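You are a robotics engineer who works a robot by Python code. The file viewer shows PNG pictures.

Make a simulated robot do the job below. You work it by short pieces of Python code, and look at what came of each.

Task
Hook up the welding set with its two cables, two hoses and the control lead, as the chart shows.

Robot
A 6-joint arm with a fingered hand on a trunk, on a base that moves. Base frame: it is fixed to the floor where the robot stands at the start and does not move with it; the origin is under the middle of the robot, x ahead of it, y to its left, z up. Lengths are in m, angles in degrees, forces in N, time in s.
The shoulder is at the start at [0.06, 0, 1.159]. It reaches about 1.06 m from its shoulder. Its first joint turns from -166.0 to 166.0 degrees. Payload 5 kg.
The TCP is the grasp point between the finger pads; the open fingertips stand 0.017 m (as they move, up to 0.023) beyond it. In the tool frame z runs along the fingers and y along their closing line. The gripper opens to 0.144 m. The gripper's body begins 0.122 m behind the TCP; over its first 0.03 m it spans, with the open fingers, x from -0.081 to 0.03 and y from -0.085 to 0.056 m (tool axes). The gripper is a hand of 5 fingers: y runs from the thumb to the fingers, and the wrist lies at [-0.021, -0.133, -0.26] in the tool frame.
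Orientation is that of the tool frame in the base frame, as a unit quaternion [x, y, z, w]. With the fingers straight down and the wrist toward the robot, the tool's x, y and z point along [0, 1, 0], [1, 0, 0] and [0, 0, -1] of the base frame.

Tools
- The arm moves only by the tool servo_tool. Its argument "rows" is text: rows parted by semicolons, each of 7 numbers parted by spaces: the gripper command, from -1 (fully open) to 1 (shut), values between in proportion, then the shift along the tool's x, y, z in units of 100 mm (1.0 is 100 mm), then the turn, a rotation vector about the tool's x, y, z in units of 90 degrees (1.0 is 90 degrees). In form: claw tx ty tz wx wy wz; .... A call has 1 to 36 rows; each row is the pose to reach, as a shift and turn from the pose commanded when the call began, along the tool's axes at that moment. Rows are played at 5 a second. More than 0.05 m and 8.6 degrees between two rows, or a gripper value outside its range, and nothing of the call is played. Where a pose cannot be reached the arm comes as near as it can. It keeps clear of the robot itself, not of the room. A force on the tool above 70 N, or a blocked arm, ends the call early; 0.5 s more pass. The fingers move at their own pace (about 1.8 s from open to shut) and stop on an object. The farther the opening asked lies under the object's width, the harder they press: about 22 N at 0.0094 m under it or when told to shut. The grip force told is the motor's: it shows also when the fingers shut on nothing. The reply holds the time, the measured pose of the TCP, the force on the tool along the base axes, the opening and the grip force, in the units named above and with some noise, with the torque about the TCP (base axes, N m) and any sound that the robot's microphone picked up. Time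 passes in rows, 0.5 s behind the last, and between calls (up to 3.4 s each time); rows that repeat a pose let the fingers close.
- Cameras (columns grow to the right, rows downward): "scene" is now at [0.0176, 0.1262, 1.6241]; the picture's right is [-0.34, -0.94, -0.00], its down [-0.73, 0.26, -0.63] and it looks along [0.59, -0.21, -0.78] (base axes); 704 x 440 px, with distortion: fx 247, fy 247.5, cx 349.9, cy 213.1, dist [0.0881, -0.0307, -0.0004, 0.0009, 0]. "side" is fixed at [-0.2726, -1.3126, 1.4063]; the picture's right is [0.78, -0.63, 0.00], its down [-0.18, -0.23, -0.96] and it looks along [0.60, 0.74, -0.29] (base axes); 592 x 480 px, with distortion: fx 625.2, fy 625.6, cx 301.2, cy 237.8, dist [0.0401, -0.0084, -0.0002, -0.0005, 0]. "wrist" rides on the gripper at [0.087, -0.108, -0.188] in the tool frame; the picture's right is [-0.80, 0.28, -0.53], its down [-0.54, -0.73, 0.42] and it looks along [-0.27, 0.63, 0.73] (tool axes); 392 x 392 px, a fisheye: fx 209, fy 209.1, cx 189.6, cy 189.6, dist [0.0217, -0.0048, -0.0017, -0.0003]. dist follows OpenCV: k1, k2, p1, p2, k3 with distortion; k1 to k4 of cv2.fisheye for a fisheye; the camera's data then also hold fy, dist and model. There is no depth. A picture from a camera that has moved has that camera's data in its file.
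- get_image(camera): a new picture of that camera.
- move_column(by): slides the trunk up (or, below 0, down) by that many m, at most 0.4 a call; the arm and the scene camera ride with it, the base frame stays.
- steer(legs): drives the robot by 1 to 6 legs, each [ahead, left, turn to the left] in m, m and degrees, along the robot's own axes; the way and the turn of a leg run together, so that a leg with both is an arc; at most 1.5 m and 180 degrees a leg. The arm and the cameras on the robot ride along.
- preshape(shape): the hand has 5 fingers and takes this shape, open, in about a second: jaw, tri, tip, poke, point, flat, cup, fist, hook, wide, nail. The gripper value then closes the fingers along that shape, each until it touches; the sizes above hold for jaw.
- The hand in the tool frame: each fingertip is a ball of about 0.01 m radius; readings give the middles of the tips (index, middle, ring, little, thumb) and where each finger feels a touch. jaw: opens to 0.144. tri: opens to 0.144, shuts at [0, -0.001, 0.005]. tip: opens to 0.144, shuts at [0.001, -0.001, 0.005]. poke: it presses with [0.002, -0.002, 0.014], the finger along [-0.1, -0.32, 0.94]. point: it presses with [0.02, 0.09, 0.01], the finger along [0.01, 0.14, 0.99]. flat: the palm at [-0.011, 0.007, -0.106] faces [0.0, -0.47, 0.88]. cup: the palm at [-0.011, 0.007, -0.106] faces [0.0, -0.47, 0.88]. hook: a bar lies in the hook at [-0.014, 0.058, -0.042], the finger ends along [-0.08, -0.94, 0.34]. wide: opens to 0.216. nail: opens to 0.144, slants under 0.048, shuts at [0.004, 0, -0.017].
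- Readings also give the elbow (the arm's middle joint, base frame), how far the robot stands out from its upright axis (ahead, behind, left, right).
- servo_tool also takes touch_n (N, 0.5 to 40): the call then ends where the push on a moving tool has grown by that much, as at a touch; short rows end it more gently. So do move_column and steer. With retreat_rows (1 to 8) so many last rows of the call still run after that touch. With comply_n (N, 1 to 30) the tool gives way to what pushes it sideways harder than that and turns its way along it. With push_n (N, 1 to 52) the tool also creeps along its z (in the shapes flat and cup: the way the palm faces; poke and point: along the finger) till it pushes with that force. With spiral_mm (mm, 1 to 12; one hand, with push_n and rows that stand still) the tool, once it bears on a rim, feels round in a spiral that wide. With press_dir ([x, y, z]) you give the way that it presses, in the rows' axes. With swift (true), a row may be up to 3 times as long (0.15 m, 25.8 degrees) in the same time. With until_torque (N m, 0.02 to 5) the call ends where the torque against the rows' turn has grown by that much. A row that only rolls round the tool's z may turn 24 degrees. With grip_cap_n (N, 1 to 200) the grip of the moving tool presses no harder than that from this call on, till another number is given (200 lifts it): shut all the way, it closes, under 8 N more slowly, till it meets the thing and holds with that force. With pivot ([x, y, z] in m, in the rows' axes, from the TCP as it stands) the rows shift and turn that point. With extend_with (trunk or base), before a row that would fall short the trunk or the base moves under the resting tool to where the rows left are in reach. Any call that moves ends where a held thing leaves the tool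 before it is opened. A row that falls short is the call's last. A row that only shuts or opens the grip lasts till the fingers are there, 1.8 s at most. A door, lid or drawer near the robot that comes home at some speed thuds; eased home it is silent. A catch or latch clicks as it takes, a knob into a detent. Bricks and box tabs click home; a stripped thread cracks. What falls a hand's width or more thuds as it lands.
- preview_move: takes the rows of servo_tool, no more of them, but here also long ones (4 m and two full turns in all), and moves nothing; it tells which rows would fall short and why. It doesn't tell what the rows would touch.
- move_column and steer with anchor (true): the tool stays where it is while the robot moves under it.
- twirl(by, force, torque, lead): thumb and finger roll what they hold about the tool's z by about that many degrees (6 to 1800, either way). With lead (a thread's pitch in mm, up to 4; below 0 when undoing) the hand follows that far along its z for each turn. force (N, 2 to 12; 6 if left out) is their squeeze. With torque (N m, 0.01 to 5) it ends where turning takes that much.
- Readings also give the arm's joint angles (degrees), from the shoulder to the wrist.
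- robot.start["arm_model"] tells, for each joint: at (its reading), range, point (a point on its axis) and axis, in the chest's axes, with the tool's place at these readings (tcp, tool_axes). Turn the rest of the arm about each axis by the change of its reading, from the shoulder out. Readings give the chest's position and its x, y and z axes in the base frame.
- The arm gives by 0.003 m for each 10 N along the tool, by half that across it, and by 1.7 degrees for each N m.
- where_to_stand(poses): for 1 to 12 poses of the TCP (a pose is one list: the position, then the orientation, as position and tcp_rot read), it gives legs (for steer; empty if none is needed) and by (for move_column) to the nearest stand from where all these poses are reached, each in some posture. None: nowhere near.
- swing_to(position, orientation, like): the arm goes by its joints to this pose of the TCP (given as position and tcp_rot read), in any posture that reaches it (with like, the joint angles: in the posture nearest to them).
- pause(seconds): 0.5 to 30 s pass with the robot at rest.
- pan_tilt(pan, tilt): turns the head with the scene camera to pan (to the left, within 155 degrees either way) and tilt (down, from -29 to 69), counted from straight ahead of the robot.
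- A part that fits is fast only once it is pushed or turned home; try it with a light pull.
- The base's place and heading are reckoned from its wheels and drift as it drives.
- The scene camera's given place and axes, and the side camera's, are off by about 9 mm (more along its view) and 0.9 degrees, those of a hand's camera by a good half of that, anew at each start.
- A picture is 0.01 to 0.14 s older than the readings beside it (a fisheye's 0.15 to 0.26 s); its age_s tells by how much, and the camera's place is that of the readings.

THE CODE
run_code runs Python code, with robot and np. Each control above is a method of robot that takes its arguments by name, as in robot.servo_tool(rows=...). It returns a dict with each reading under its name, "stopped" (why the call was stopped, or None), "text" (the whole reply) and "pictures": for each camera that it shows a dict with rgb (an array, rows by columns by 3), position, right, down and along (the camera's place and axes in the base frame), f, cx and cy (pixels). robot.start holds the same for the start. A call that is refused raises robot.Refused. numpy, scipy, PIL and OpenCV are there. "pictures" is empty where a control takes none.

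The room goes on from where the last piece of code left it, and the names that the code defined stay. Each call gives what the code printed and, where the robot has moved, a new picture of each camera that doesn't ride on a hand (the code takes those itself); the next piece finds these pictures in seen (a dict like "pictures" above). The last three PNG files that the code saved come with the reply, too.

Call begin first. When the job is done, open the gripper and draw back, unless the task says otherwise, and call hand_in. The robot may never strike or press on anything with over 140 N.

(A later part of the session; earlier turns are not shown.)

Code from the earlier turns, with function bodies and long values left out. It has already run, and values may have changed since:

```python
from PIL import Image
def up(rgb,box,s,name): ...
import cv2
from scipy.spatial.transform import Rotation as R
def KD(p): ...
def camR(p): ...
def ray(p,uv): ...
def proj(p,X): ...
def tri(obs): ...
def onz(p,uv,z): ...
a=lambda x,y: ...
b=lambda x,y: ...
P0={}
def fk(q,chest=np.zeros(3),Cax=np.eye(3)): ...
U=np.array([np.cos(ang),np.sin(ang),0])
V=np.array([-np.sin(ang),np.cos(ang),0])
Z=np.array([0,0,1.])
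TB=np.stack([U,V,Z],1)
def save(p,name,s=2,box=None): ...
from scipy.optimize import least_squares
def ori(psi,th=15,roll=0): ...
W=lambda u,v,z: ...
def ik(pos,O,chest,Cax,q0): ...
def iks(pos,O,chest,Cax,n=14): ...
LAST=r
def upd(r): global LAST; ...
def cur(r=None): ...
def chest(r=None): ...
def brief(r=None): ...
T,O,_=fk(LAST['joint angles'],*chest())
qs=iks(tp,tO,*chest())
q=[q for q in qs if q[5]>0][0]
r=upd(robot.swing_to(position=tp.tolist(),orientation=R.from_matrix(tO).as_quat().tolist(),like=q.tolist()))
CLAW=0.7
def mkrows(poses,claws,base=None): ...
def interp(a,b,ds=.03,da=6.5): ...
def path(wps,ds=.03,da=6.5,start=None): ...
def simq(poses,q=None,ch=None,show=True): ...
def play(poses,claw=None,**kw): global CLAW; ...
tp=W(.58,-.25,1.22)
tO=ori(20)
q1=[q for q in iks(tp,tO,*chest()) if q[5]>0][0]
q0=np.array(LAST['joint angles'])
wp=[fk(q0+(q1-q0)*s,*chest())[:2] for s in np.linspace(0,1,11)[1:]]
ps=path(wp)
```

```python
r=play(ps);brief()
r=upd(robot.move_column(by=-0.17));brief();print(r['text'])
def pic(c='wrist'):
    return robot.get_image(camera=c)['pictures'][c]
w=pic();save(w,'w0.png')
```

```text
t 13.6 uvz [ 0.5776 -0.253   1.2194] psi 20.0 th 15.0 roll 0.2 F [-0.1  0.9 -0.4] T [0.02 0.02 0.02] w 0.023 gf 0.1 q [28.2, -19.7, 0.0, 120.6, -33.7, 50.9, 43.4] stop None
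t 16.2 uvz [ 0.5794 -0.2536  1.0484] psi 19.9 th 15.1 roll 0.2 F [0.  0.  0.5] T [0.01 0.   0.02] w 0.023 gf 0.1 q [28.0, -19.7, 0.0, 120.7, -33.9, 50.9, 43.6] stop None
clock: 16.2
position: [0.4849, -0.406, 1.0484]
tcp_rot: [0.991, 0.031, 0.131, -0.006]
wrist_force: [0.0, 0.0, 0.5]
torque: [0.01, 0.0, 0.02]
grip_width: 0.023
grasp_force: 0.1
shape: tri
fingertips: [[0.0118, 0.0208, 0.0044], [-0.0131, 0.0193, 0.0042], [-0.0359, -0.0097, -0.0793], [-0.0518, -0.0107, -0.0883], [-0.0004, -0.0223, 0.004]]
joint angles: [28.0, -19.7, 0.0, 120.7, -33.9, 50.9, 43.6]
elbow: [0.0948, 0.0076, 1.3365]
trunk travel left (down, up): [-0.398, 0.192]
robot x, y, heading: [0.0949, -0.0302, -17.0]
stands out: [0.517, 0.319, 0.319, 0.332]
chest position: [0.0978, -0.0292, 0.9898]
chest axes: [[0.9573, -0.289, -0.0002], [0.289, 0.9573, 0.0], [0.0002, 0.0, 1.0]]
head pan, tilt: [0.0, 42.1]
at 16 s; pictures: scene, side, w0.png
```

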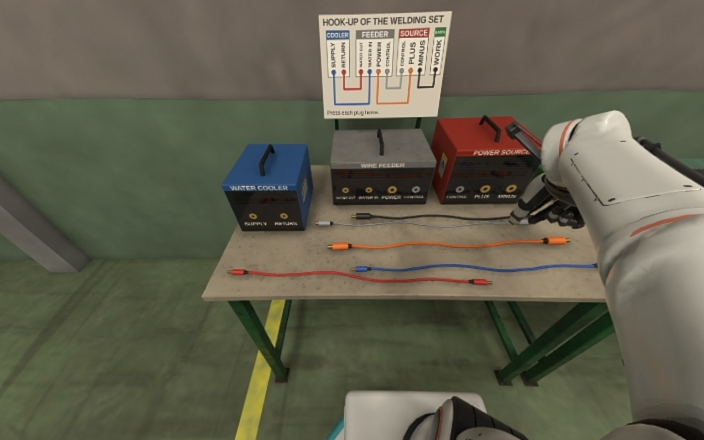

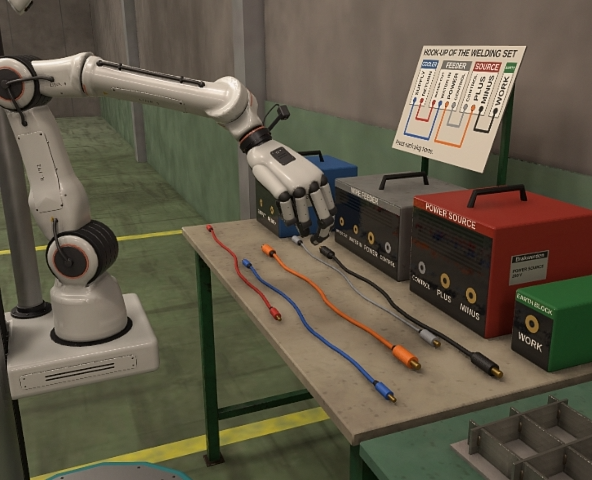

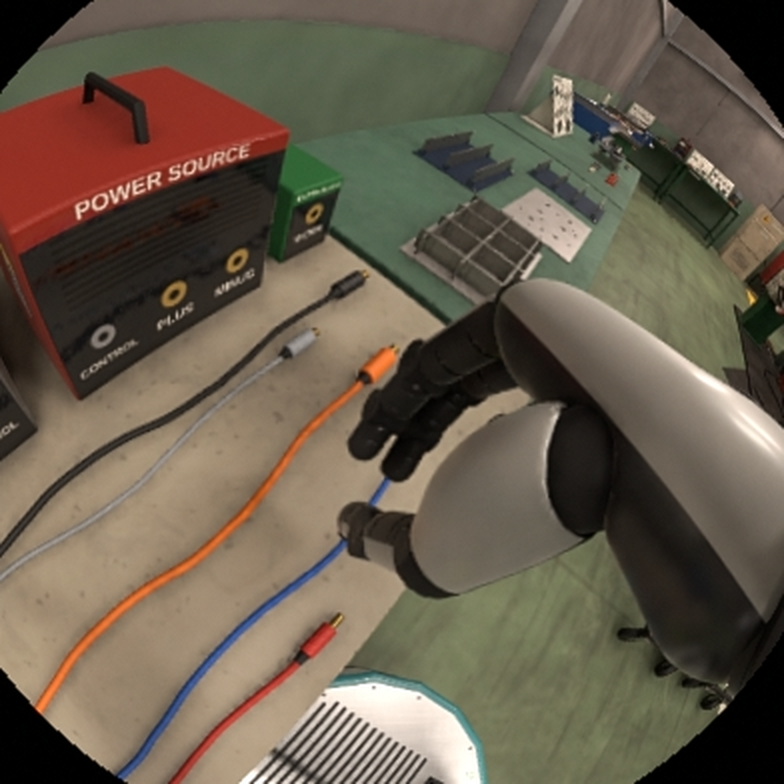

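```python
ZT=0.866
BOX={'cool':([.712,.305,ZT],[.96,.525,1.055]),'coolH':([.75,.40,1.0],[.91,.43,1.10]),'feed':([.850,-.135,ZT],[1.1,.22,1.045]),'feedH':([.89,.025,1.0],[1.05,.06,1.09]),
'src':([.850,-.462,ZT],[1.1,-.185,1.09]),'srcH':([.89,-.34,1.0],[1.05,-.305,1.135]),'earth':([.868,-.61,ZT],[1.08,-.505,1.0])}
def handspheres(w=0.04):
    h=w/2+.01
    S=[([.012,h,.004],.011),([-.013,h,.004],.011),([0,-h,.004],.011),([.01,h+.02,-.025],.013),([-.014,h+.02,-.025],.013),([.008,h+.022,-.055],.013),([0,-h-.02,-.025],.014),([0,-h-.035,-.06],.018),
       ([0,-.062,-.11],.033),([.01,.04,-.1],.02),([-.06,.035,-.105],.022),([-.055,.035,-.075],.015),([-.055,-.01,-.085],.013),([-.06,-.04,-.14],.025),([.0,-.02,-.14],.033),([-.021,-.07,-.18],.05),([.087,-.108,-.188],.032),([-.021,-.133,-.26],.065)]
    return np.array([s[0] for s in S]),np.array([s[1] for s in S])
def clear(p,O,w=0.04):
    C,rad=handspheres(w);X=(p+C@O.T)@TB;best=(9,None,None)
    for k,(a_,b_) in BOX.items():
        d=np.linalg.norm(np.maximum(np.maximum(np.array(a_)-X,X-np.array(b_)),0),axis=1)-rad
        i=d.argmin()
        if d[i]<best[0]:best=(round(float(d[i]),4),k,int(i))
    return best,round(float((X[:,2]-rad-ZT).min()),4)
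def check(ps,w=0.04):
    c=[clear(p,O,w) for p,O in ps];b=min(x[0] for x in c);t=min(x[1] for x in c)
    return b,t
def go(wps,ds=.03,da=6.5,minc=.008,show=True,**kw):
    ps=path(wps,ds,da);Q,E=simq(ps,show=False);b,t=check(ps)
    stp=np.abs(np.diff(np.vstack([LAST['joint angles'],Q]),axis=0)).max()
    if max(E)>.002 or b[0]<minc or stp>25:
        print('NOT RUN',max(E),b,t,stp,np.round(Q.min(0)),np.round(Q.max(0)));raise RuntimeError('path')
    r=play(ps,**kw)
    if show: brief()
    return r
VIEWS=[]
def snap():
    upd(robot.pause(seconds=.5));w=pic();w=dict(w);w['tcp']=cur();VIEWS.append(w);return w
def sheet(ims,name,cols=3,s=1.5):
    ims=[Image.fromarray(np.asarray(i['rgb'] if isinstance(i,dict) else i).astype(np.uint8)) for i in ims]
    ims=[i.resize((int(i.width*s),int(i.height*s)),Image.LANCZOS) for i in ims]
    w_=max(i.width for i in ims);h_=max(i.height for i in ims)
    S=Image.new('RGB',(w_*min(cols,len(ims)),h_*((len(ims)+cols-1)//cols)))
    for k,i in enumerate(ims): S.paste(i,(k%cols*w_,k//cols*h_))
    S.save(name)
snap()
for (u,v,z,psi,th) in [(.72,-.45,.97,30,30),(.76,-.35,.96,10,25),(.70,-.3,.97,70,25),(.74,-.15,.97,40,30),(.74,-.0,.96,10,20),(.70,.0,.97,75,20),(.66,.15,.96,50,25),(.60,.30,.97,60,20),(.60,.35,.98,30,25)]:
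    go([(W(u,v,z),ori(psi,th))]);snap()
sheet(VIEWS[1:10],'a.png')
```

```text
t 19.6 uvz [ 0.7206 -0.45    0.9749] psi 29.9 th 30.0 roll -0.1 F [-0.7  0.6 -0.5] T [-0.03 -0.02  0.03] w 0.023 gf 0.1 q [47.7, 18.5, 0.0, 94.3, 27.2, 31.5, -11.6] stop None
NOT RUN 2.131804181607069e-09 (0.0614, 'src', 0) 0.0739 26.021565257748897 [ 28.  13.   0.  98. -43.  24.   8.] [ 43.  16.   0. 102.  15.  32.  77.]
Traceback (most recent call last):
  File "code9", line 40, in <module>
    go([(W(u,v,z),ori(psi,th))]);snap()
    ~~^^^^^^^^^^^^^^^^^^^^^^^^^^
  File "code9", line 24, in go
    print('NOT RUN',max(E),b,t,stp,np.round(Q.min(0)),np.round(Q.max(0)));raise RuntimeError('path')
                                                                          ^^^^^^^^^^^^^^^^^^^^^^^^^^
RuntimeError: path
at 20 s; pictures: scene, side
```

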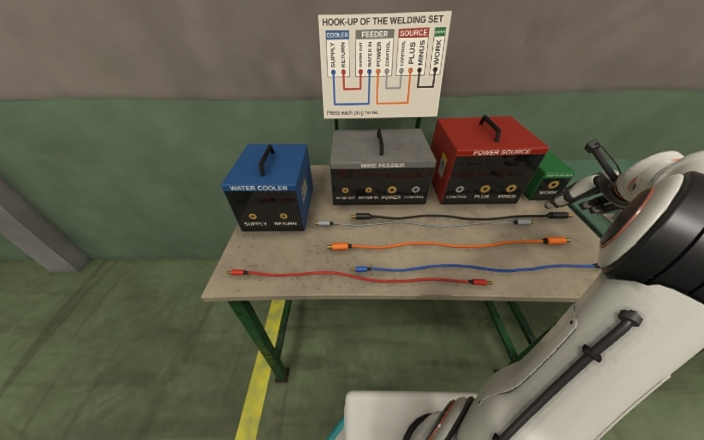

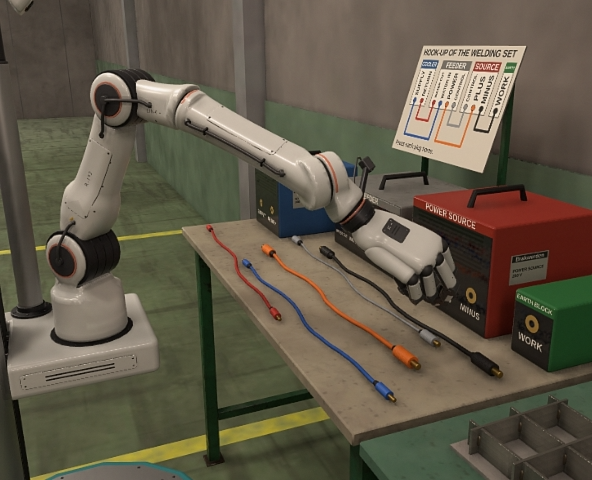

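```python
def plan(wps,ds=.03,da=6.5,start=None,q=None):
    for it in range(4):
        ps=path(wps,ds,da,start);q0=LAST['joint angles'] if q is None else q
        Q,E=simq(ps,q0,show=False);stp=np.abs(np.diff(np.vstack([q0,Q]),axis=0)).max()
        if stp<12: break
        ds*=.6;da*=.6
    return ps,Q,max(E),stp
def go(wps,ds=.03,da=6.5,minc=.008,show=True,w=None,**kw):
    ps,Q,e,stp=plan(wps,ds,da);b,t=check(ps,w or max(LAST['grip_width'],.02))
    if e>.002 or b[0]<minc or stp>14:
        print('NOT RUN',e,b,t,stp,np.round(Q.min(0)),np.round(Q.max(0)));raise RuntimeError('path')
    r=play(ps,**kw)
    if show: brief()
    return r
for (u,v,z,psi,th) in [(.76,-.35,.96,10,25),(.70,-.3,.97,65,15),(.74,-.15,.97,35,25),(.74,-.0,.96,10,20),(.70,.0,.97,70,15),(.66,.15,.96,50,20),(.60,.30,.97,60,15),(.60,.35,.98,30,25)]:
    go([(W(u,v,z),ori(psi,th))]);snap()
sheet(VIEWS[1:10],'a.png')
```

```text
t 22.9 uvz [ 0.7584 -0.3485  0.9552] psi 10.1 th 25.0 roll -0.3 F [ 0.3 -0.  -0.5] T [-0.02  0.06  0.  ] w 0.023 gf 0.1 q [27.5, 12.7, 0.0, 103.1, -44.1, 31.5, 79.4] stop None
t 27.5 uvz [ 0.7    -0.3018  0.9719] psi 64.9 th 14.9 roll 0.2 F [-0.1  1.1 -0.8] T [-0.01 -0.01 -0.01] w 0.023 gf 0.1 q [40.0, 10.3, 0.0, 100.8, 21.8, 46.5, -43.1] stop None
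t 31.5 uvz [ 0.7389 -0.1496  0.9706] psi 35.2 th 25.5 roll -0.0 F [-0.3  0.4 -0.9] T [ 0.   -0.05 -0.02] w 0.023 gf 0.2 q [15.8, -2.5, 0.0, 118.9, -23.4, 24.2, 54.9] stop None
t 35.7 uvz [ 0.7409 -0.0007  0.9587] psi 10.2 th 19.7 roll -0.1 F [0.2 0.3 0.3] T [0.01 0.01 0.  ] w 0.023 gf 0.1 q [-14.7, 5.8, 0.0, 109.4, -65.6, 68.5, 105.2] stop None
t 39.8 uvz [ 0.6985 -0.0001  0.9711] psi 70.0 th 14.7 roll -0.1 F [-0.3  0.3 -0.8] T [ 0.04 -0.01  0.  ] w 0.023 gf 0.1 q [4.8, -7.6, 0.0, 121.2, -2.5, 31.4, 7.6] stop None
t 42.7 uvz [0.6615 0.1522 0.9593] psi 49.9 th 20.5 roll -0.0 F [-0.5  0.3 -0.3] T [0.03 0.01 0.01] w 0.023 gf 0.1 q [-25.8, -10.3, 0.0, 126.7, -55.7, 44.6, 90.1] stop None
t 44.8 uvz [0.5996 0.2985 0.9693] psi 60.2 th 14.7 roll -0.3 F [ 0.   0.  -0.9] T [0.05 0.01 0.04] w 0.023 gf 0.1 q [-47.0, -4.4, 0.0, 118.2, -60.0, 60.4, 88.8] stop None
t 46.7 uvz [0.6002 0.3522 0.9815] psi 29.8 th 25.2 roll -0.3 F [ 0.9  0.1 -0.4] T [0.01 0.01 0.03] w 0.023 gf 0.1 q [-57.8, 7.9, 0.0, 105.5, -71.6, 85.8, 118.5] stop None
at 47 s; pictures: scene, side, a.png
```

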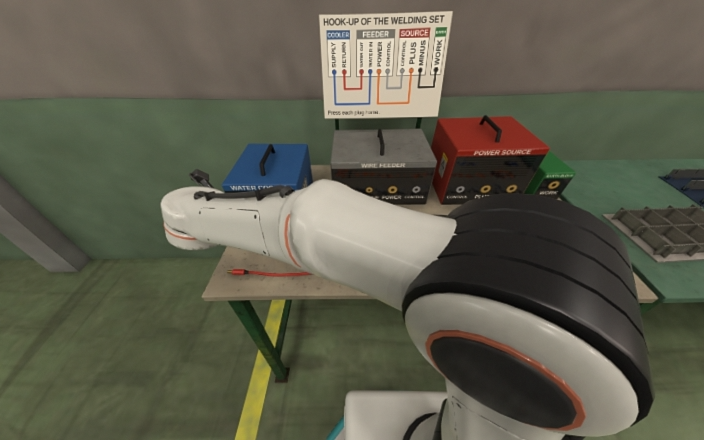

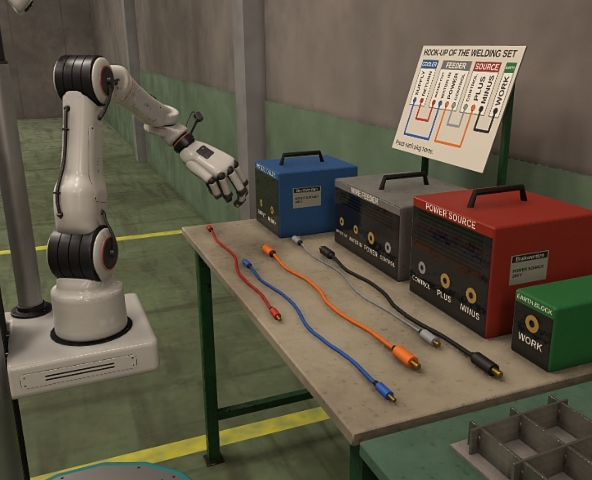

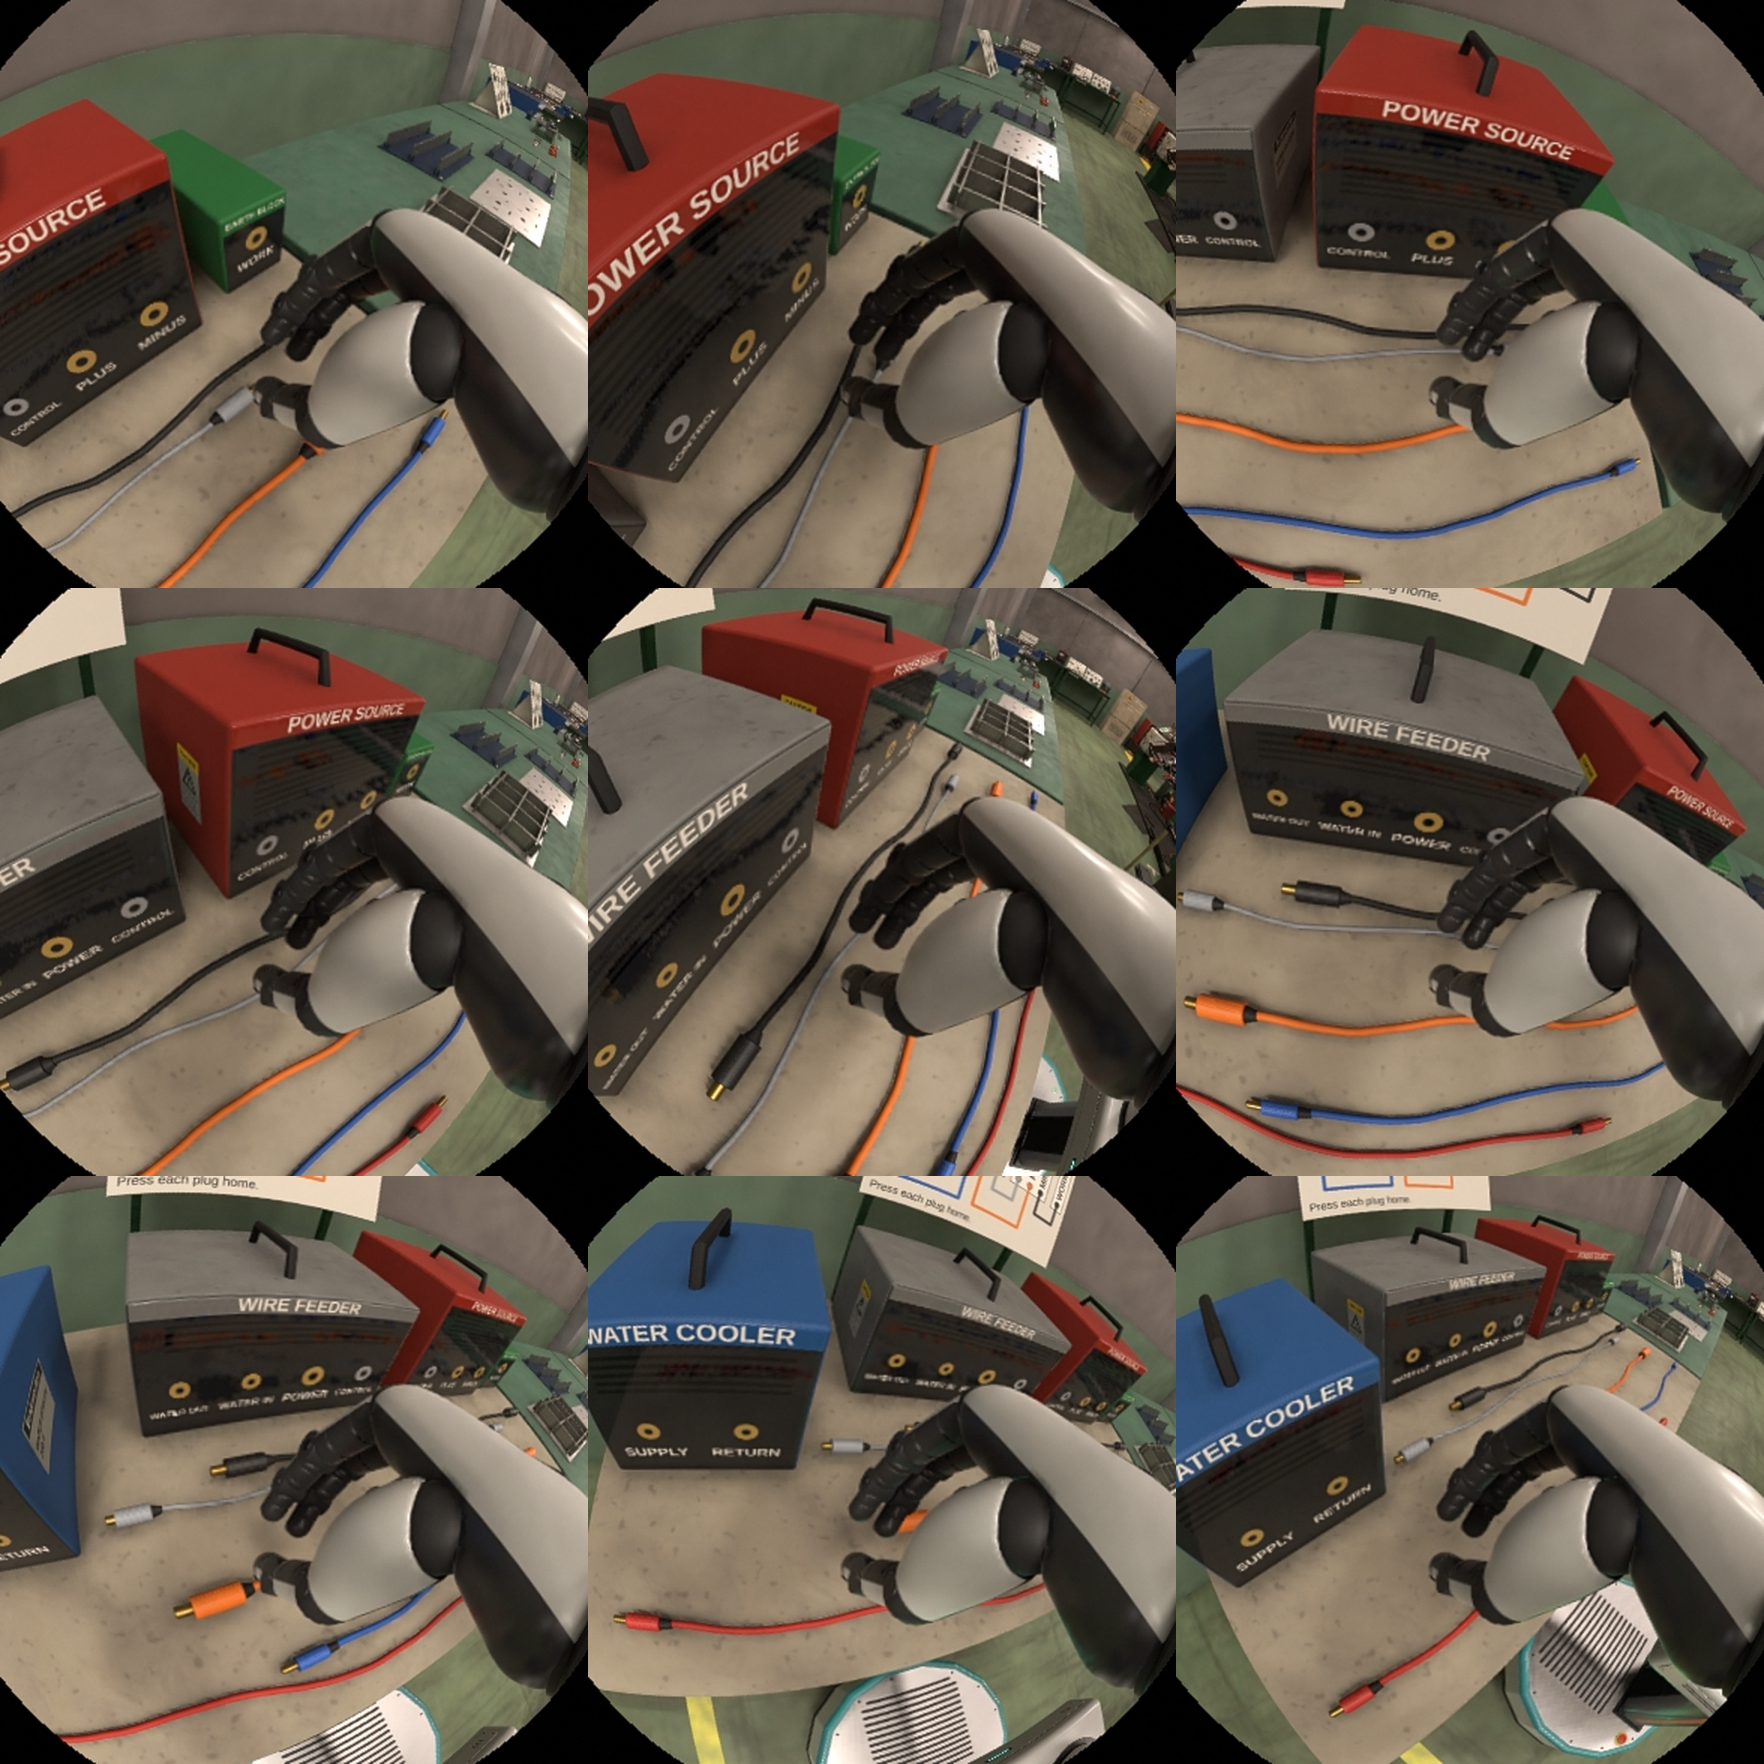

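```python
from scipy.signal import fftconvolve
SK=['supply','return','wout','win','power','fctl','sctl','plus','minus','work']
SOCK={k:P0[k].copy() for k in SK}
HE=np.zeros(6)
def fix(w,he=None):
    he=HE if he is None else he
    C=camR(w);C2=C@R.from_rotvec(he[3:]).as_matrix()
    o=dict(w);o['position']=np.array(w['position'])+C@he[:3];o['right'],o['down'],o['along']=C2.T
    return o
def rect(w,c,ex,ey,hx,hy,res=.0005):
    xs=np.arange(-hx,hx+1e-9,res);ys=np.arange(-hy,hy+1e-9,res)
    X=c+xs[None,:,None]*ex+ys[:,None,None]*ey
    uv=proj(w,X.reshape(-1,3)).reshape(len(ys),len(xs),2).astype(np.float32)
    return cv2.remap(np.asarray(w['rgb']).astype(np.uint8),uv[...,0],uv[...,1],cv2.INTER_CUBIC),xs,ys
RR={'supply':(.004,.0105),'return':(.004,.0105),'wout':(.004,.0105),'win':(.004,.0105),'power':(.006,.014),'plus':(.006,.014),'minus':(.006,.014),'work':(.006,.014),'fctl':(.005,.012),'sctl':(.005,.012)}
def ring(w,k,c=None,h=.034):
    c=SOCK[k] if c is None else c
    im,xs,ys=rect(w,c,-V,-Z,h,h);f=im.astype(float)
    g=f.mean(2) if 'ctl' in k else (f[...,0]+f[...,1])/2-.6*f[...,2]
    ri,ro=RR[k];t=np.arange(-.018,.0181,.0005);rr=np.hypot(*np.meshgrid(t,t))
    m=rr<ro+.003;T=np.clip((rr-ri)/.001+.5,0,1)*np.clip((ro-rr)/.001+.5,0,1)
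    s=cv2.matchTemplate(g.astype(np.float32),T.astype(np.float32),cv2.TM_CCOEFF_NORMED,mask=m.astype(np.float32));s=np.nan_to_num(s,nan=0,posinf=0,neginf=0)
    j,i=np.unravel_index(s.argmax(),s.shape);dx=dy=0
    if 0<i<s.shape[1]-1 and 0<j<s.shape[0]-1:
        dx=.5*(s[j,i-1]-s[j,i+1])/(s[j,i-1]-2*s[j,i]+s[j,i+1]);dy=.5*(s[j-1,i]-s[j+1,i])/(s[j-1,i]-2*s[j,i]+s[j+1,i])
    X=c-V*(xs[0]+.018+(i+dx)*.0005)-Z*(ys[0]+.018+(j+dy)*.0005)
    return X,float(s.max()),im
OBS=[];ims=[]
for n,w in enumerate(VIEWS):
    for k in SK:
        uv=proj(w,SOCK[k]);d=SOCK[k]-w['position']
        if not(8<uv[0]<384 and 8<uv[1]<384) or np.linalg.norm(d)>.55 or d@U/np.linalg.norm(d)<.3: continue
        X,s,im=ring(w,k)
        if s>.75: OBS.append((n,k,proj(w,X),s));ims.append(im)
        print(n,k,round(s,2),np.round((X-SOCK[k])@TB*1000,1),round(np.linalg.norm(d),2))
sheet(ims,'a.png',10,1)
```

```text
0 sctl 0.7 [ 0.  16.  -5.5] 0.43
0 plus 0.8 [ 0. 16. -6.] 0.46
0 minus 0.83 [ 0.  16.  -5.5] 0.5
1 sctl 0.66 [ -0.   13.6 -11.3] 0.34
1 plus 0.72 [  0.   12.4 -12.1] 0.32
1 minus 0.73 [ -0.   11.4 -11.6] 0.32
1 work 0.74 [ -0.    7.7 -13.6] 0.38
2 sctl 0.71 [-0.  15.  -7.7] 0.25
2 plus 0.76 [ 0.  15.3 -8.2] 0.26
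2 minus 0.83 [ 0. 16. -7.] 0.3
2 work 0.75 [-0.  14.6 -9.6] 0.41
3 fctl 0.62 [ -0.   13.6 -12.5] 0.37
3 sctl 0.52 [  0.    9.5 -14.4] 0.34
3 plus 0.67 [  0.    6.6 -15.6] 0.35
3 minus 0.26 [ -0.    7.5 -14.1] 0.38
3 work 0.24 [ -0.   14.5 -16. ] 0.48
4 power 0.77 [ 0.  12.9 -7.8] 0.31
4 fctl 0.71 [ 0.  14.4 -7.7] 0.3
4 sctl 0.72 [ 0.  12.3 -9.5] 0.34
4 plus 0.78 [  0.   10.7 -10.3] 0.39
4 minus 0.77 [-0.  10.7 -9.6] 0.46
5 wout 0.93 [ 0.  16.   8.5] 0.26
5 win 0.22 [  0.  -8. -16.] 0.26
5 power 0.15 [  0.  -12.5  16. ] 0.28
5 fctl 0.28 [-0. -5. 16.] 0.32
6 wout 0.83 [  0.   16.  -10.5] 0.35
6 win 0.81 [ -0.   14.9 -10.9] 0.34
6 power 0.74 [  0.   11.2 -12.8] 0.34
6 fctl 0.66 [ -0.   13.  -12.6] 0.37
6 sctl 0.24 [-0.  -0.4 -9.5] 0.45
6 plus 0.19 [ -0.  -13.4  -3.7] 0.52
7 return 0.31 [ 0.   7.1 -3.5] 0.29
7 wout 0.17 [ 0.  16.  -6.5] 0.35
7 win 0.33 [ 0. 16. -6.] 0.38
7 power 0.79 [ 0.  16.  -7.5] 0.42
7 fctl 0.67 [ 0.  16.  -7.5] 0.47
8 supply 0.26 [ -0.  -11.3 -13.2] 0.31
8 return 0.33 [ -0.   -3.3 -14.4] 0.3
8 wout 0.34 [ -0.  -12.7   9.7] 0.46
8 win 0.26 [  0.  -10.1  15.3] 0.5
9 supply 0.19 [-0.   2.1 -6.1] 0.3
9 return 0.11 [ 0.   5.3 -7.5] 0.31
9 wout 0.23 [ 0.  -8.2 -4.6] 0.48
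9 win 0.23 [ 0.  -9.7 10.6] 0.53
at 47 s; pictures: a.png
```

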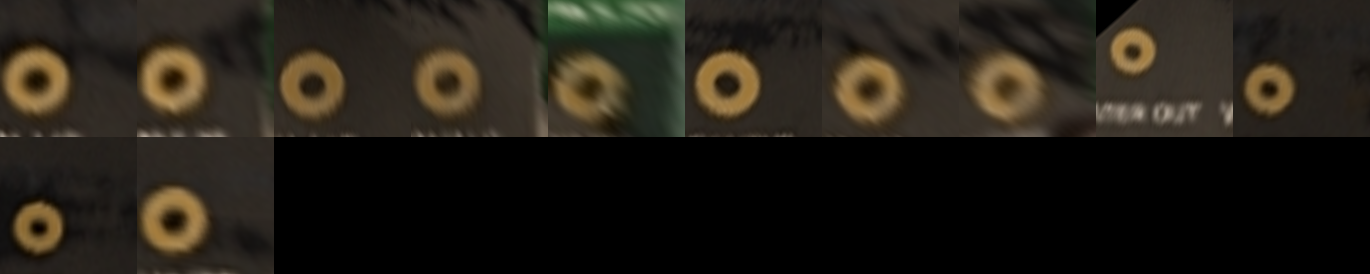

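```python
for k in SK:
    SOCK[k]=P0[k]+.017*V-.008*Z
    RR[k]=(.004,.012) if k in SK[:4] else (.005,.0135) if 'ctl' in k else (.0062,.016)
def collect(thr=.8,h=.034,views=None):
    O_=[];ims=[]
    for n in (range(len(VIEWS)) if views is None else views):
        w=fix(VIEWS[n])
        for k in SK:
            uv=proj(w,SOCK[k]);d=SOCK[k]-w['position']
            if not(8<uv[0]<384 and 8<uv[1]<384) or np.linalg.norm(d)>.55 or d@U/np.linalg.norm(d)<.25: continue
            X,s,im=ring(w,k,h=h)
            if s>thr: O_.append((n,k,proj(w,X),s));ims.append(im)
    return O_,ims
def BA(OBS):
    def f(x):
        ws={n:fix(VIEWS[n],x[:6]) for n in set(o[0] for o in OBS)}
        res=[proj(ws[n],x[6:].reshape(-1,3)[SK.index(k)])-uv for n,k,uv,s in OBS]
        pr=(x[6:]-np.concatenate([SOCK[k] for k in SK]))/.05
        return np.r_[np.concatenate(res)/.3,x[:3]/.005,x[3:6]/.009,pr]
    s=least_squares(f,np.r_[HE,np.concatenate([SOCK[k] for k in SK])],loss='soft_l1',f_scale=2,x_scale=.001)
    return s
for it in range(2):
    OBS,ims=collect(.8,.034 if it==0 else .026);s=BA(OBS);HE=s.x[:6].copy()
    for i,k in enumerate(SK): SOCK[k]=s.x[6+3*i:9+3*i].copy()
    res=s.fun[:2*len(OBS)].reshape(-1,2)*.3
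    print(len(OBS),'rms',res.std(),'HE',HE[:3]*1000,np.degrees(HE[3:]))
cov=np.linalg.inv(s.jac.T@s.jac);sd=np.sqrt(np.diag(cov));print(sd[:3]*1000,np.degrees(sd[3:6]))
for i,k in enumerate(SK): print(k,SOCK[k]@TB,sum(o[1]==k for o in OBS),sd[6+3*i:9+3*i]*1000)
for o,r_ in zip(OBS,res): print(o[0],o[1],round(o[3],2),np.round(r_,2),end=' | ')
sheet(ims,'a.png',12,1)
```

```text
38 rms 0.2502818739290922 HE [ 1.5926 -9.4182  9.3262] [-0.651   0.3519  0.1839]
38 rms 0.2708483897441822 HE [ 1.6386 -9.2267  9.4729] [-0.6508  0.3415  0.1506]
[0.6576 1.1844 1.2349] [0.1074 0.0954 0.0741]
supply [0.7299 0.4827 0.926 ] 2 [2.2748 0.5921 3.5722]
return [0.7291 0.3832 0.9254] 2 [1.9637 0.9477 3.6269]
wout [0.8651 0.1816 0.9235] 5 [0.5568 0.4856 1.5377]
win [0.8642 0.0953 0.9232] 5 [0.5987 0.5055 1.5915]
power [0.8634 0.0088 0.9226] 4 [0.53   0.5225 1.5257]
fctl [ 0.8619 -0.0773  0.9238] 4 [0.4534 0.5353 1.5516]
sctl [ 0.8561 -0.2318  0.9258] 5 [0.5756 0.5125 1.6197]
plus [ 0.8555 -0.3194  0.9251] 5 [0.5389 0.5638 1.5471]
minus [ 0.8548 -0.4074  0.9247] 4 [0.5539 0.717  1.5364]
work [ 0.8716 -0.5573  0.9233] 2 [0.7937 1.6234 1.8831]
0 sctl 0.9 [ 0.19 -0.07] | 0 plus 0.91 [ 0.03 -0.03] | 0 minus 0.9 [-0.03 -0.02] | 1 sctl 0.92 [-0.05  0.77] | 1 plus 0.94 [-0.02  0.7 ] | 1 minus 0.93 [0.05 0.48] | 1 work 0.91 [0.06 0.4 ] | 2 sctl 0.92 [-0.13 -0.65] | 2 plus 0.91 [-0.08 -0.67] | 2 minus 0.89 [-0.12 -0.49] | 2 work 0.82 [-0.11 -0.42] | 3 fctl 0.9 [0.3  0.04] | 3 sctl 0.9 [-0.17 -0.09] | 3 plus 0.92 [-0.05 -0.02] | 4 power 0.93 [0.04 0.13] | 4 fctl 0.9 [-0.3   0.07] | 4 sctl 0.9 [0.   0.18] | 4 plus 0.89 [-0.05  0.1 ] | 4 minus 0.83 [-0.    0.06] | 5 wout 0.93 [ 0.21 -0.08] | 5 win 0.92 [0.07 0.14] | 5 power 0.92 [-0.02  0.26] | 5 fctl 0.88 [0.09 0.11] | 6 wout 0.93 [-0.08 -0.66] | 6 win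 0.93 [ 0.29 -0.62] | 6 power 0.93 [ 0.7  -0.54] | 7 wout 0.93 [-0.13  0.06] | 7 win 0.92 [-0.18  0.11] | 7 power 0.91 [-0.16  0.17] | 7 fctl 0.88 [ 0.14 -0.16] | 8 supply 0.93 [-0.08  0.19] | 8 return 0.93 [-0.07  0.16] | 8 wout 0.92 [-0.08  0.33] | 8 win 0.9 [-0.11  0.26] | 9 supply 0.93 [-0.03 -0.2 ] | 9 return 0.93 [-0.02 -0.18] | 9 wout 0.9 [ 0.1  -0.03] | 9 win 0.88 [ 0.19 -0.01] |
at 47 s; pictures: a.png
```

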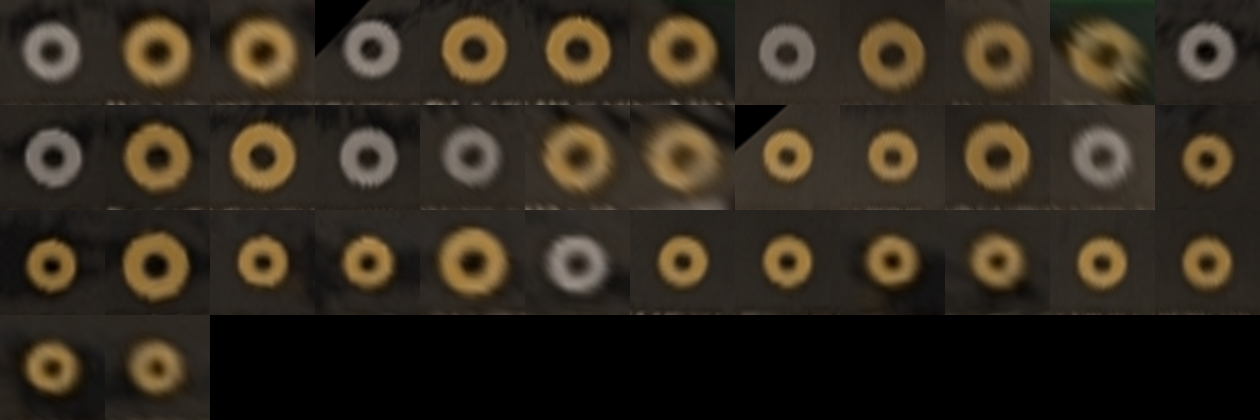

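```python
def overlay(w,pts,name=None,box=(0,0,392,392),s=3,col=(0,255,255),lines=None):
    im=Image.fromarray(np.asarray(w['rgb']).astype(np.uint8)).crop(box);im=im.resize((int(im.width*s),int(im.height*s)),Image.BICUBIC);a_=np.array(im)
    T=lambda X:((np.atleast_2d(proj(w,X))-np.array(box[:2])+.5)*s-.5)
    if pts is not None and len(pts):
        for uv in T(np.array(pts)): cv2.circle(a_,(int(uv[0]*16),int(uv[1]*16)),24,col,-1,cv2.LINE_AA,4)
    for L in (lines or []):
        cv2.polylines(a_,[(T(L)*16).astype(np.int32)],False,col,1,cv2.LINE_AA,4)
    if name: Image.fromarray(a_).save(name)
    return a_
def ballline(w,c,r_):
    d=c-w['position'];d/=np.linalg.norm(d);e1=np.cross(d,[0.3,0.2,1]);e1/=np.linalg.norm(e1);e2=np.cross(d,e1);t=np.linspace(0,2*np.pi,40)[:,None]
    return c+r_*(np.cos(t)*e1+np.sin(t)*e2)
for (u,v,z,psi,th,ro) in [(.60,.36,.96,20,20,25),(.62,.25,1.0,60,35,-20),(.72,.12,.96,30,10,25),(.72,.0,1.0,20,40,-20),(.70,-.12,.95,30,0,20),(.72,-.3,.95,20,5,25),(.74,-.38,.99,10,35,-15),(.74,-.52,.96,20,15,10)]:
    try:
        go([(W(u,v,z),ori(psi,th,ro))]);snap()
    except RuntimeError: pass
OBS,ims=collect(.8,.026);s=BA(OBS);HE=s.x[:6].copy()
for i,k in enumerate(SK): SOCK[k]=s.x[6+3*i:9+3*i].copy()
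res=s.fun[:2*len(OBS)].reshape(-1,2)*.3
print(len(OBS),'rms',res.std(),'HE',HE[:3]*1000,np.degrees(HE[3:]))
cov=np.linalg.inv(s.jac.T@s.jac);sd=np.sqrt(np.diag(cov));print(sd[:3]*1000,np.degrees(sd[3:6]))
for i,k in enumerate(SK): print(k,SOCK[k]@TB,sum(o[1]==k for o in OBS),sd[6+3*i:9+3*i]*1000)
for n in range(len(VIEWS)):
    rr=[r_ for o,r_ in zip(OBS,res) if o[0]==n]
    if rr: print(n,len(rr),np.mean(rr,0))
w=VIEWS[-1];p,O=w['tcp'];tips=[p+O@np.array(t) for t in np.array(LAST['fingertips'])[[0,1,4]]]
sheet([overlay(ww,tips,box=(150,190,240,300),s=7,lines=[ballline(ww,t,.01) for t in tips]) for ww in (w,fix(w))],'a.png',2,1)
```

```text
t 48.5 uvz [0.5998 0.359  0.959 ] psi 11.1 th 17.9 roll 25.2 F [-0.2  0.1 -0.4] T [-0.02  0.05  0.03] w 0.023 gf 0.0 q [-46.5, 5.9, 0.0, 104.5, -41.7, 73.5, 114.8] stop None
t 51.5 uvz [0.6204 0.2489 1.0001] psi 73.8 th 32.4 roll -20.1 F [-0.6 -0.8 -0.1] T [-0.    0.01 -0.02] w 0.023 gf 0.0 q [-44.7, -18.4, 0.0, 142.0, -104.1, 45.7, 138.3] stop None
t 55.5 uvz [0.7191 0.1197 0.962 ] psi 25.9 th 9.2 roll 25.3 F [ 0.9  0.4 -0.7] T [-0.01 -0.01  0.02] w 0.023 gf 0.1 q [-11.8, 9.7, 0.0, 97.5, -30.0, 72.3, 60.3] stop None
t 58.2 uvz [0.7197 0.0011 0.9978] psi 35.9 th 36.9 roll -19.8 F [-0.2 -0.5 -0.2] T [ 0.   -0.01 -0.01] w 0.023 gf 0.1 q [-20.3, -7.9, 0.0, 135.0, -106.8, 58.8, 145.5] stop None
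t 62.7 uvz [ 0.7013 -0.1186  0.9478] psi 29.8 th 0.4 roll 19.9 F [0.2 0.5 0.4] T [ 0.01  0.01 -0.01] w 0.023 gf 0.1 q [10.6, 11.0, 0.0, 97.0, -34.2, 71.8, 35.1] stop None
t 65.2 uvz [ 0.7219 -0.3014  0.9523] psi 18.1 th 4.3 roll 25.1 F [-0.1 -0.   1.2] T [-0.03 -0.01  0.01] w 0.023 gf 0.0 q [30.0, 25.6, 0.0, 76.5, -27.2, 78.2, 21.3] stop None
t 73.8 uvz [ 0.7402 -0.3815  0.99  ] psi 20.7 th 34.0 roll -14.9 F [ 0.1 -0.4  0.5] T [ 0.01 -0.02  0.03] w 0.023 gf 0.0 q [30.7, 6.2, 0.0, 116.2, -105.8, 17.5, 145.0] stop None
t 80.3 uvz [ 0.7394 -0.5176  0.9587] psi 17.2 th 15.0 roll 9.8 F [0.4 0.2 0.4] T [0.02 0.02 0.01] w 0.023 gf 0.0 q [44.4, 36.5, 0.0, 62.4, -16.5, 59.3, 15.9] stop None
65 rms 0.32823144940525695 HE [ 1.4841 -9.3305  9.2435] [-0.677   0.3229  0.1217]
[0.4446 0.5231 0.3012] [0.0753 0.0678 0.0545]
supply [0.7313 0.4836 0.9234] 4 [1.0164 0.4997 1.2681]
return [0.7305 0.3831 0.9226] 4 [0.8848 0.4525 1.2439]
wout [0.8652 0.1816 0.9232] 9 [0.4636 0.3626 0.5776]
win [0.8644 0.0953 0.9229] 8 [0.4955 0.4009 0.7022]
power [0.8631 0.0091 0.9231] 8 [0.3749 0.3875 0.5404]
fctl [ 0.8619 -0.077   0.9236] 7 [0.3627 0.4108 0.5884]
sctl [ 0.8563 -0.2315  0.9258] 8 [0.4106 0.3738 0.5066]
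plus [ 0.8554 -0.3191  0.9255] 7 [0.4345 0.4197 0.6597]
minus [ 0.8554 -0.4076  0.9243] 6 [0.396  0.4468 0.6316]
work [ 0.8718 -0.5574  0.9233] 4 [0.5048 0.8719 1.0602]
0 3 [ 0.1386 -0.1288]
1 4 [0.1012 0.4487]
2 4 [-0.0661 -0.6217]
3 3 [ 0.107  -0.1244]
4 5 [-0.0401  0.0853]
5 4 [0.3092 0.0792]
6 3 [ 0.4813 -0.6286]
7 4 [0.0495 0.0671]
8 4 [0.1108 0.4077]
9 4 [0.1739 0.0349]
10 5 [-0.3552 -0.2302]
11 3 [-0.9198 -0.1553]
12 4 [-0.081   0.3695]
13 4 [-0.129 -0.182]
14 3 [ 0.0602 -0.0424]
15 2 [-0.0371 -0.2534]
16 4 [0.0706 0.5917]
17 2 [-0.2824 -0.0248]
at 81 s; pictures: scene, side, a.png
```

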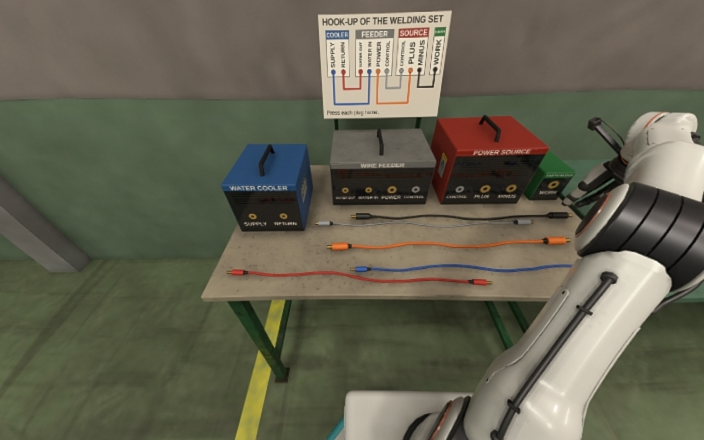

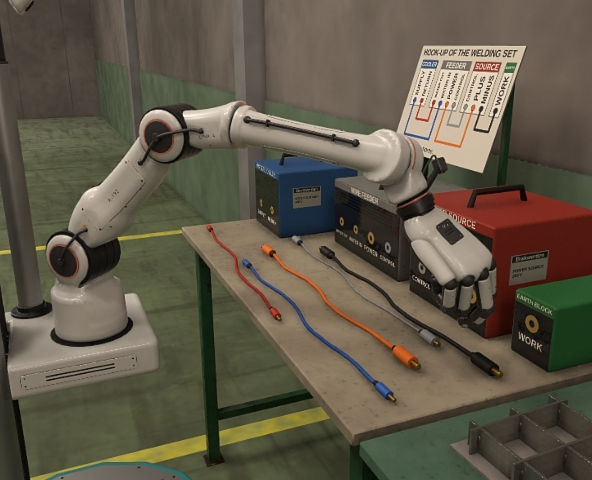

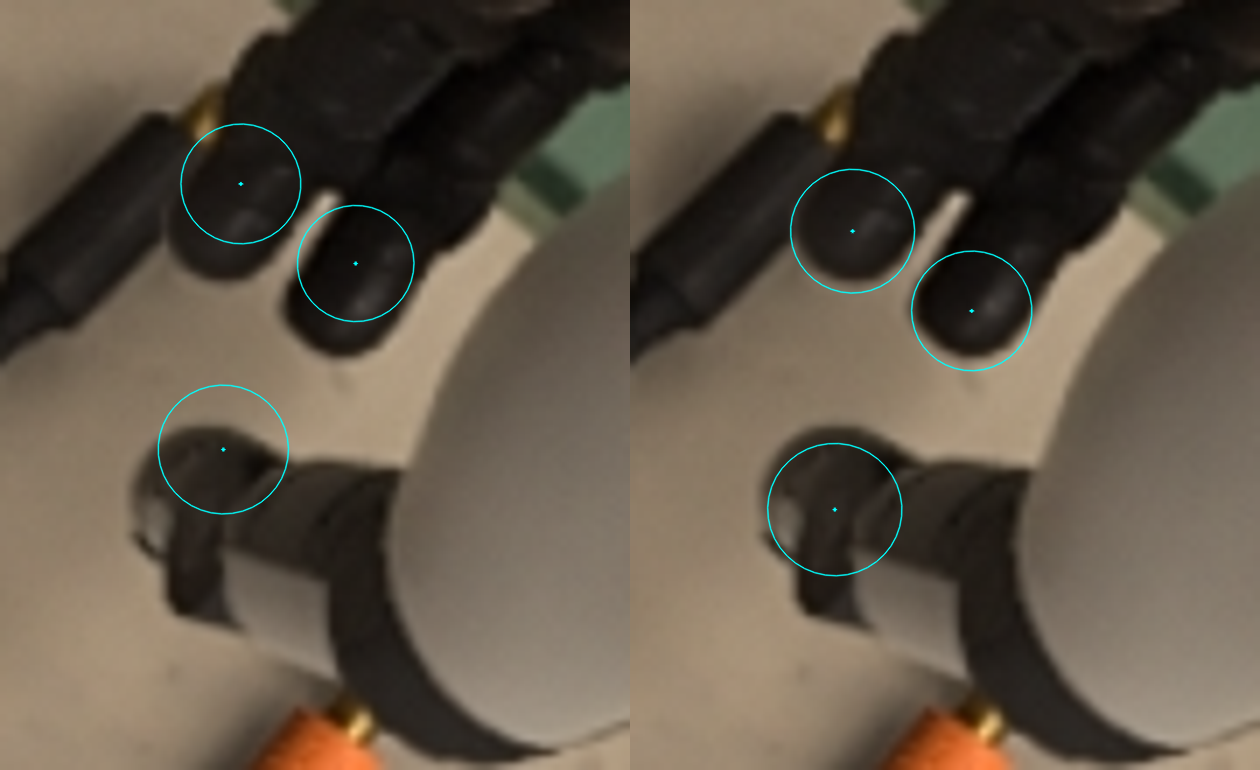

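```python
def grid(im,xs,ys,c0,step=.01,sx=-1,sy=-1):
    im=im.copy();res=xs[1]-xs[0]
    for val in np.arange(np.ceil((c0[0]-xs[-1])/step),np.floor((c0[0]+xs[-1])/step)+1)*step:
        i=int(round((sx*(val-c0[0])-xs[0])/res));cv2.line(im,(i,0),(i,8),(255,255,0),1);im[::6,min(i,im.shape[1]-1)]=(255,255,0)
        if round(val/step)%2==0: cv2.putText(im,'%d'%round(val*1000),(i-12,20),cv2.FONT_HERSHEY_SIMPLEX,.35,(255,255,0),1)
    for val in np.arange(np.ceil((c0[1]-ys[-1])/step),np.floor((c0[1]+ys[-1])/step)+1)*step:
        j=int(round((sy*(val-c0[1])-ys[0])/res));im[min(j,im.shape[0]-1),::6]=(255,255,0)
        if round(val/step)%2==0: cv2.putText(im,'%d'%round(val*1000),(0,j+4),cv2.FONT_HERSHEY_SIMPLEX,.35,(255,255,0),1)
    return im
def top(w,u,v,z,hx=.06,hy=.035,res=.00025,step=.01):
    im,xs,ys=rect(w,W(u,v,z),-V,-U,hx,hy,res);return grid(im,xs,ys,(v,u),step)
ims=[]
for (u,v,z,ns) in [(.785,.115,.867,(5,6,7)),(.65,.195,.867,(6,7,0)),(.755,.255,.865,(7,8,9)),(.57,.13,.863,(6,7,12)),(.565,.49,.863,(8,9,10))]:
    for n in ns: ims.append(top(fix(VIEWS[n]),u,v,z))
sheet(ims,'a.png',3,1)
```

```text
at 81 s; pictures: a.png
```

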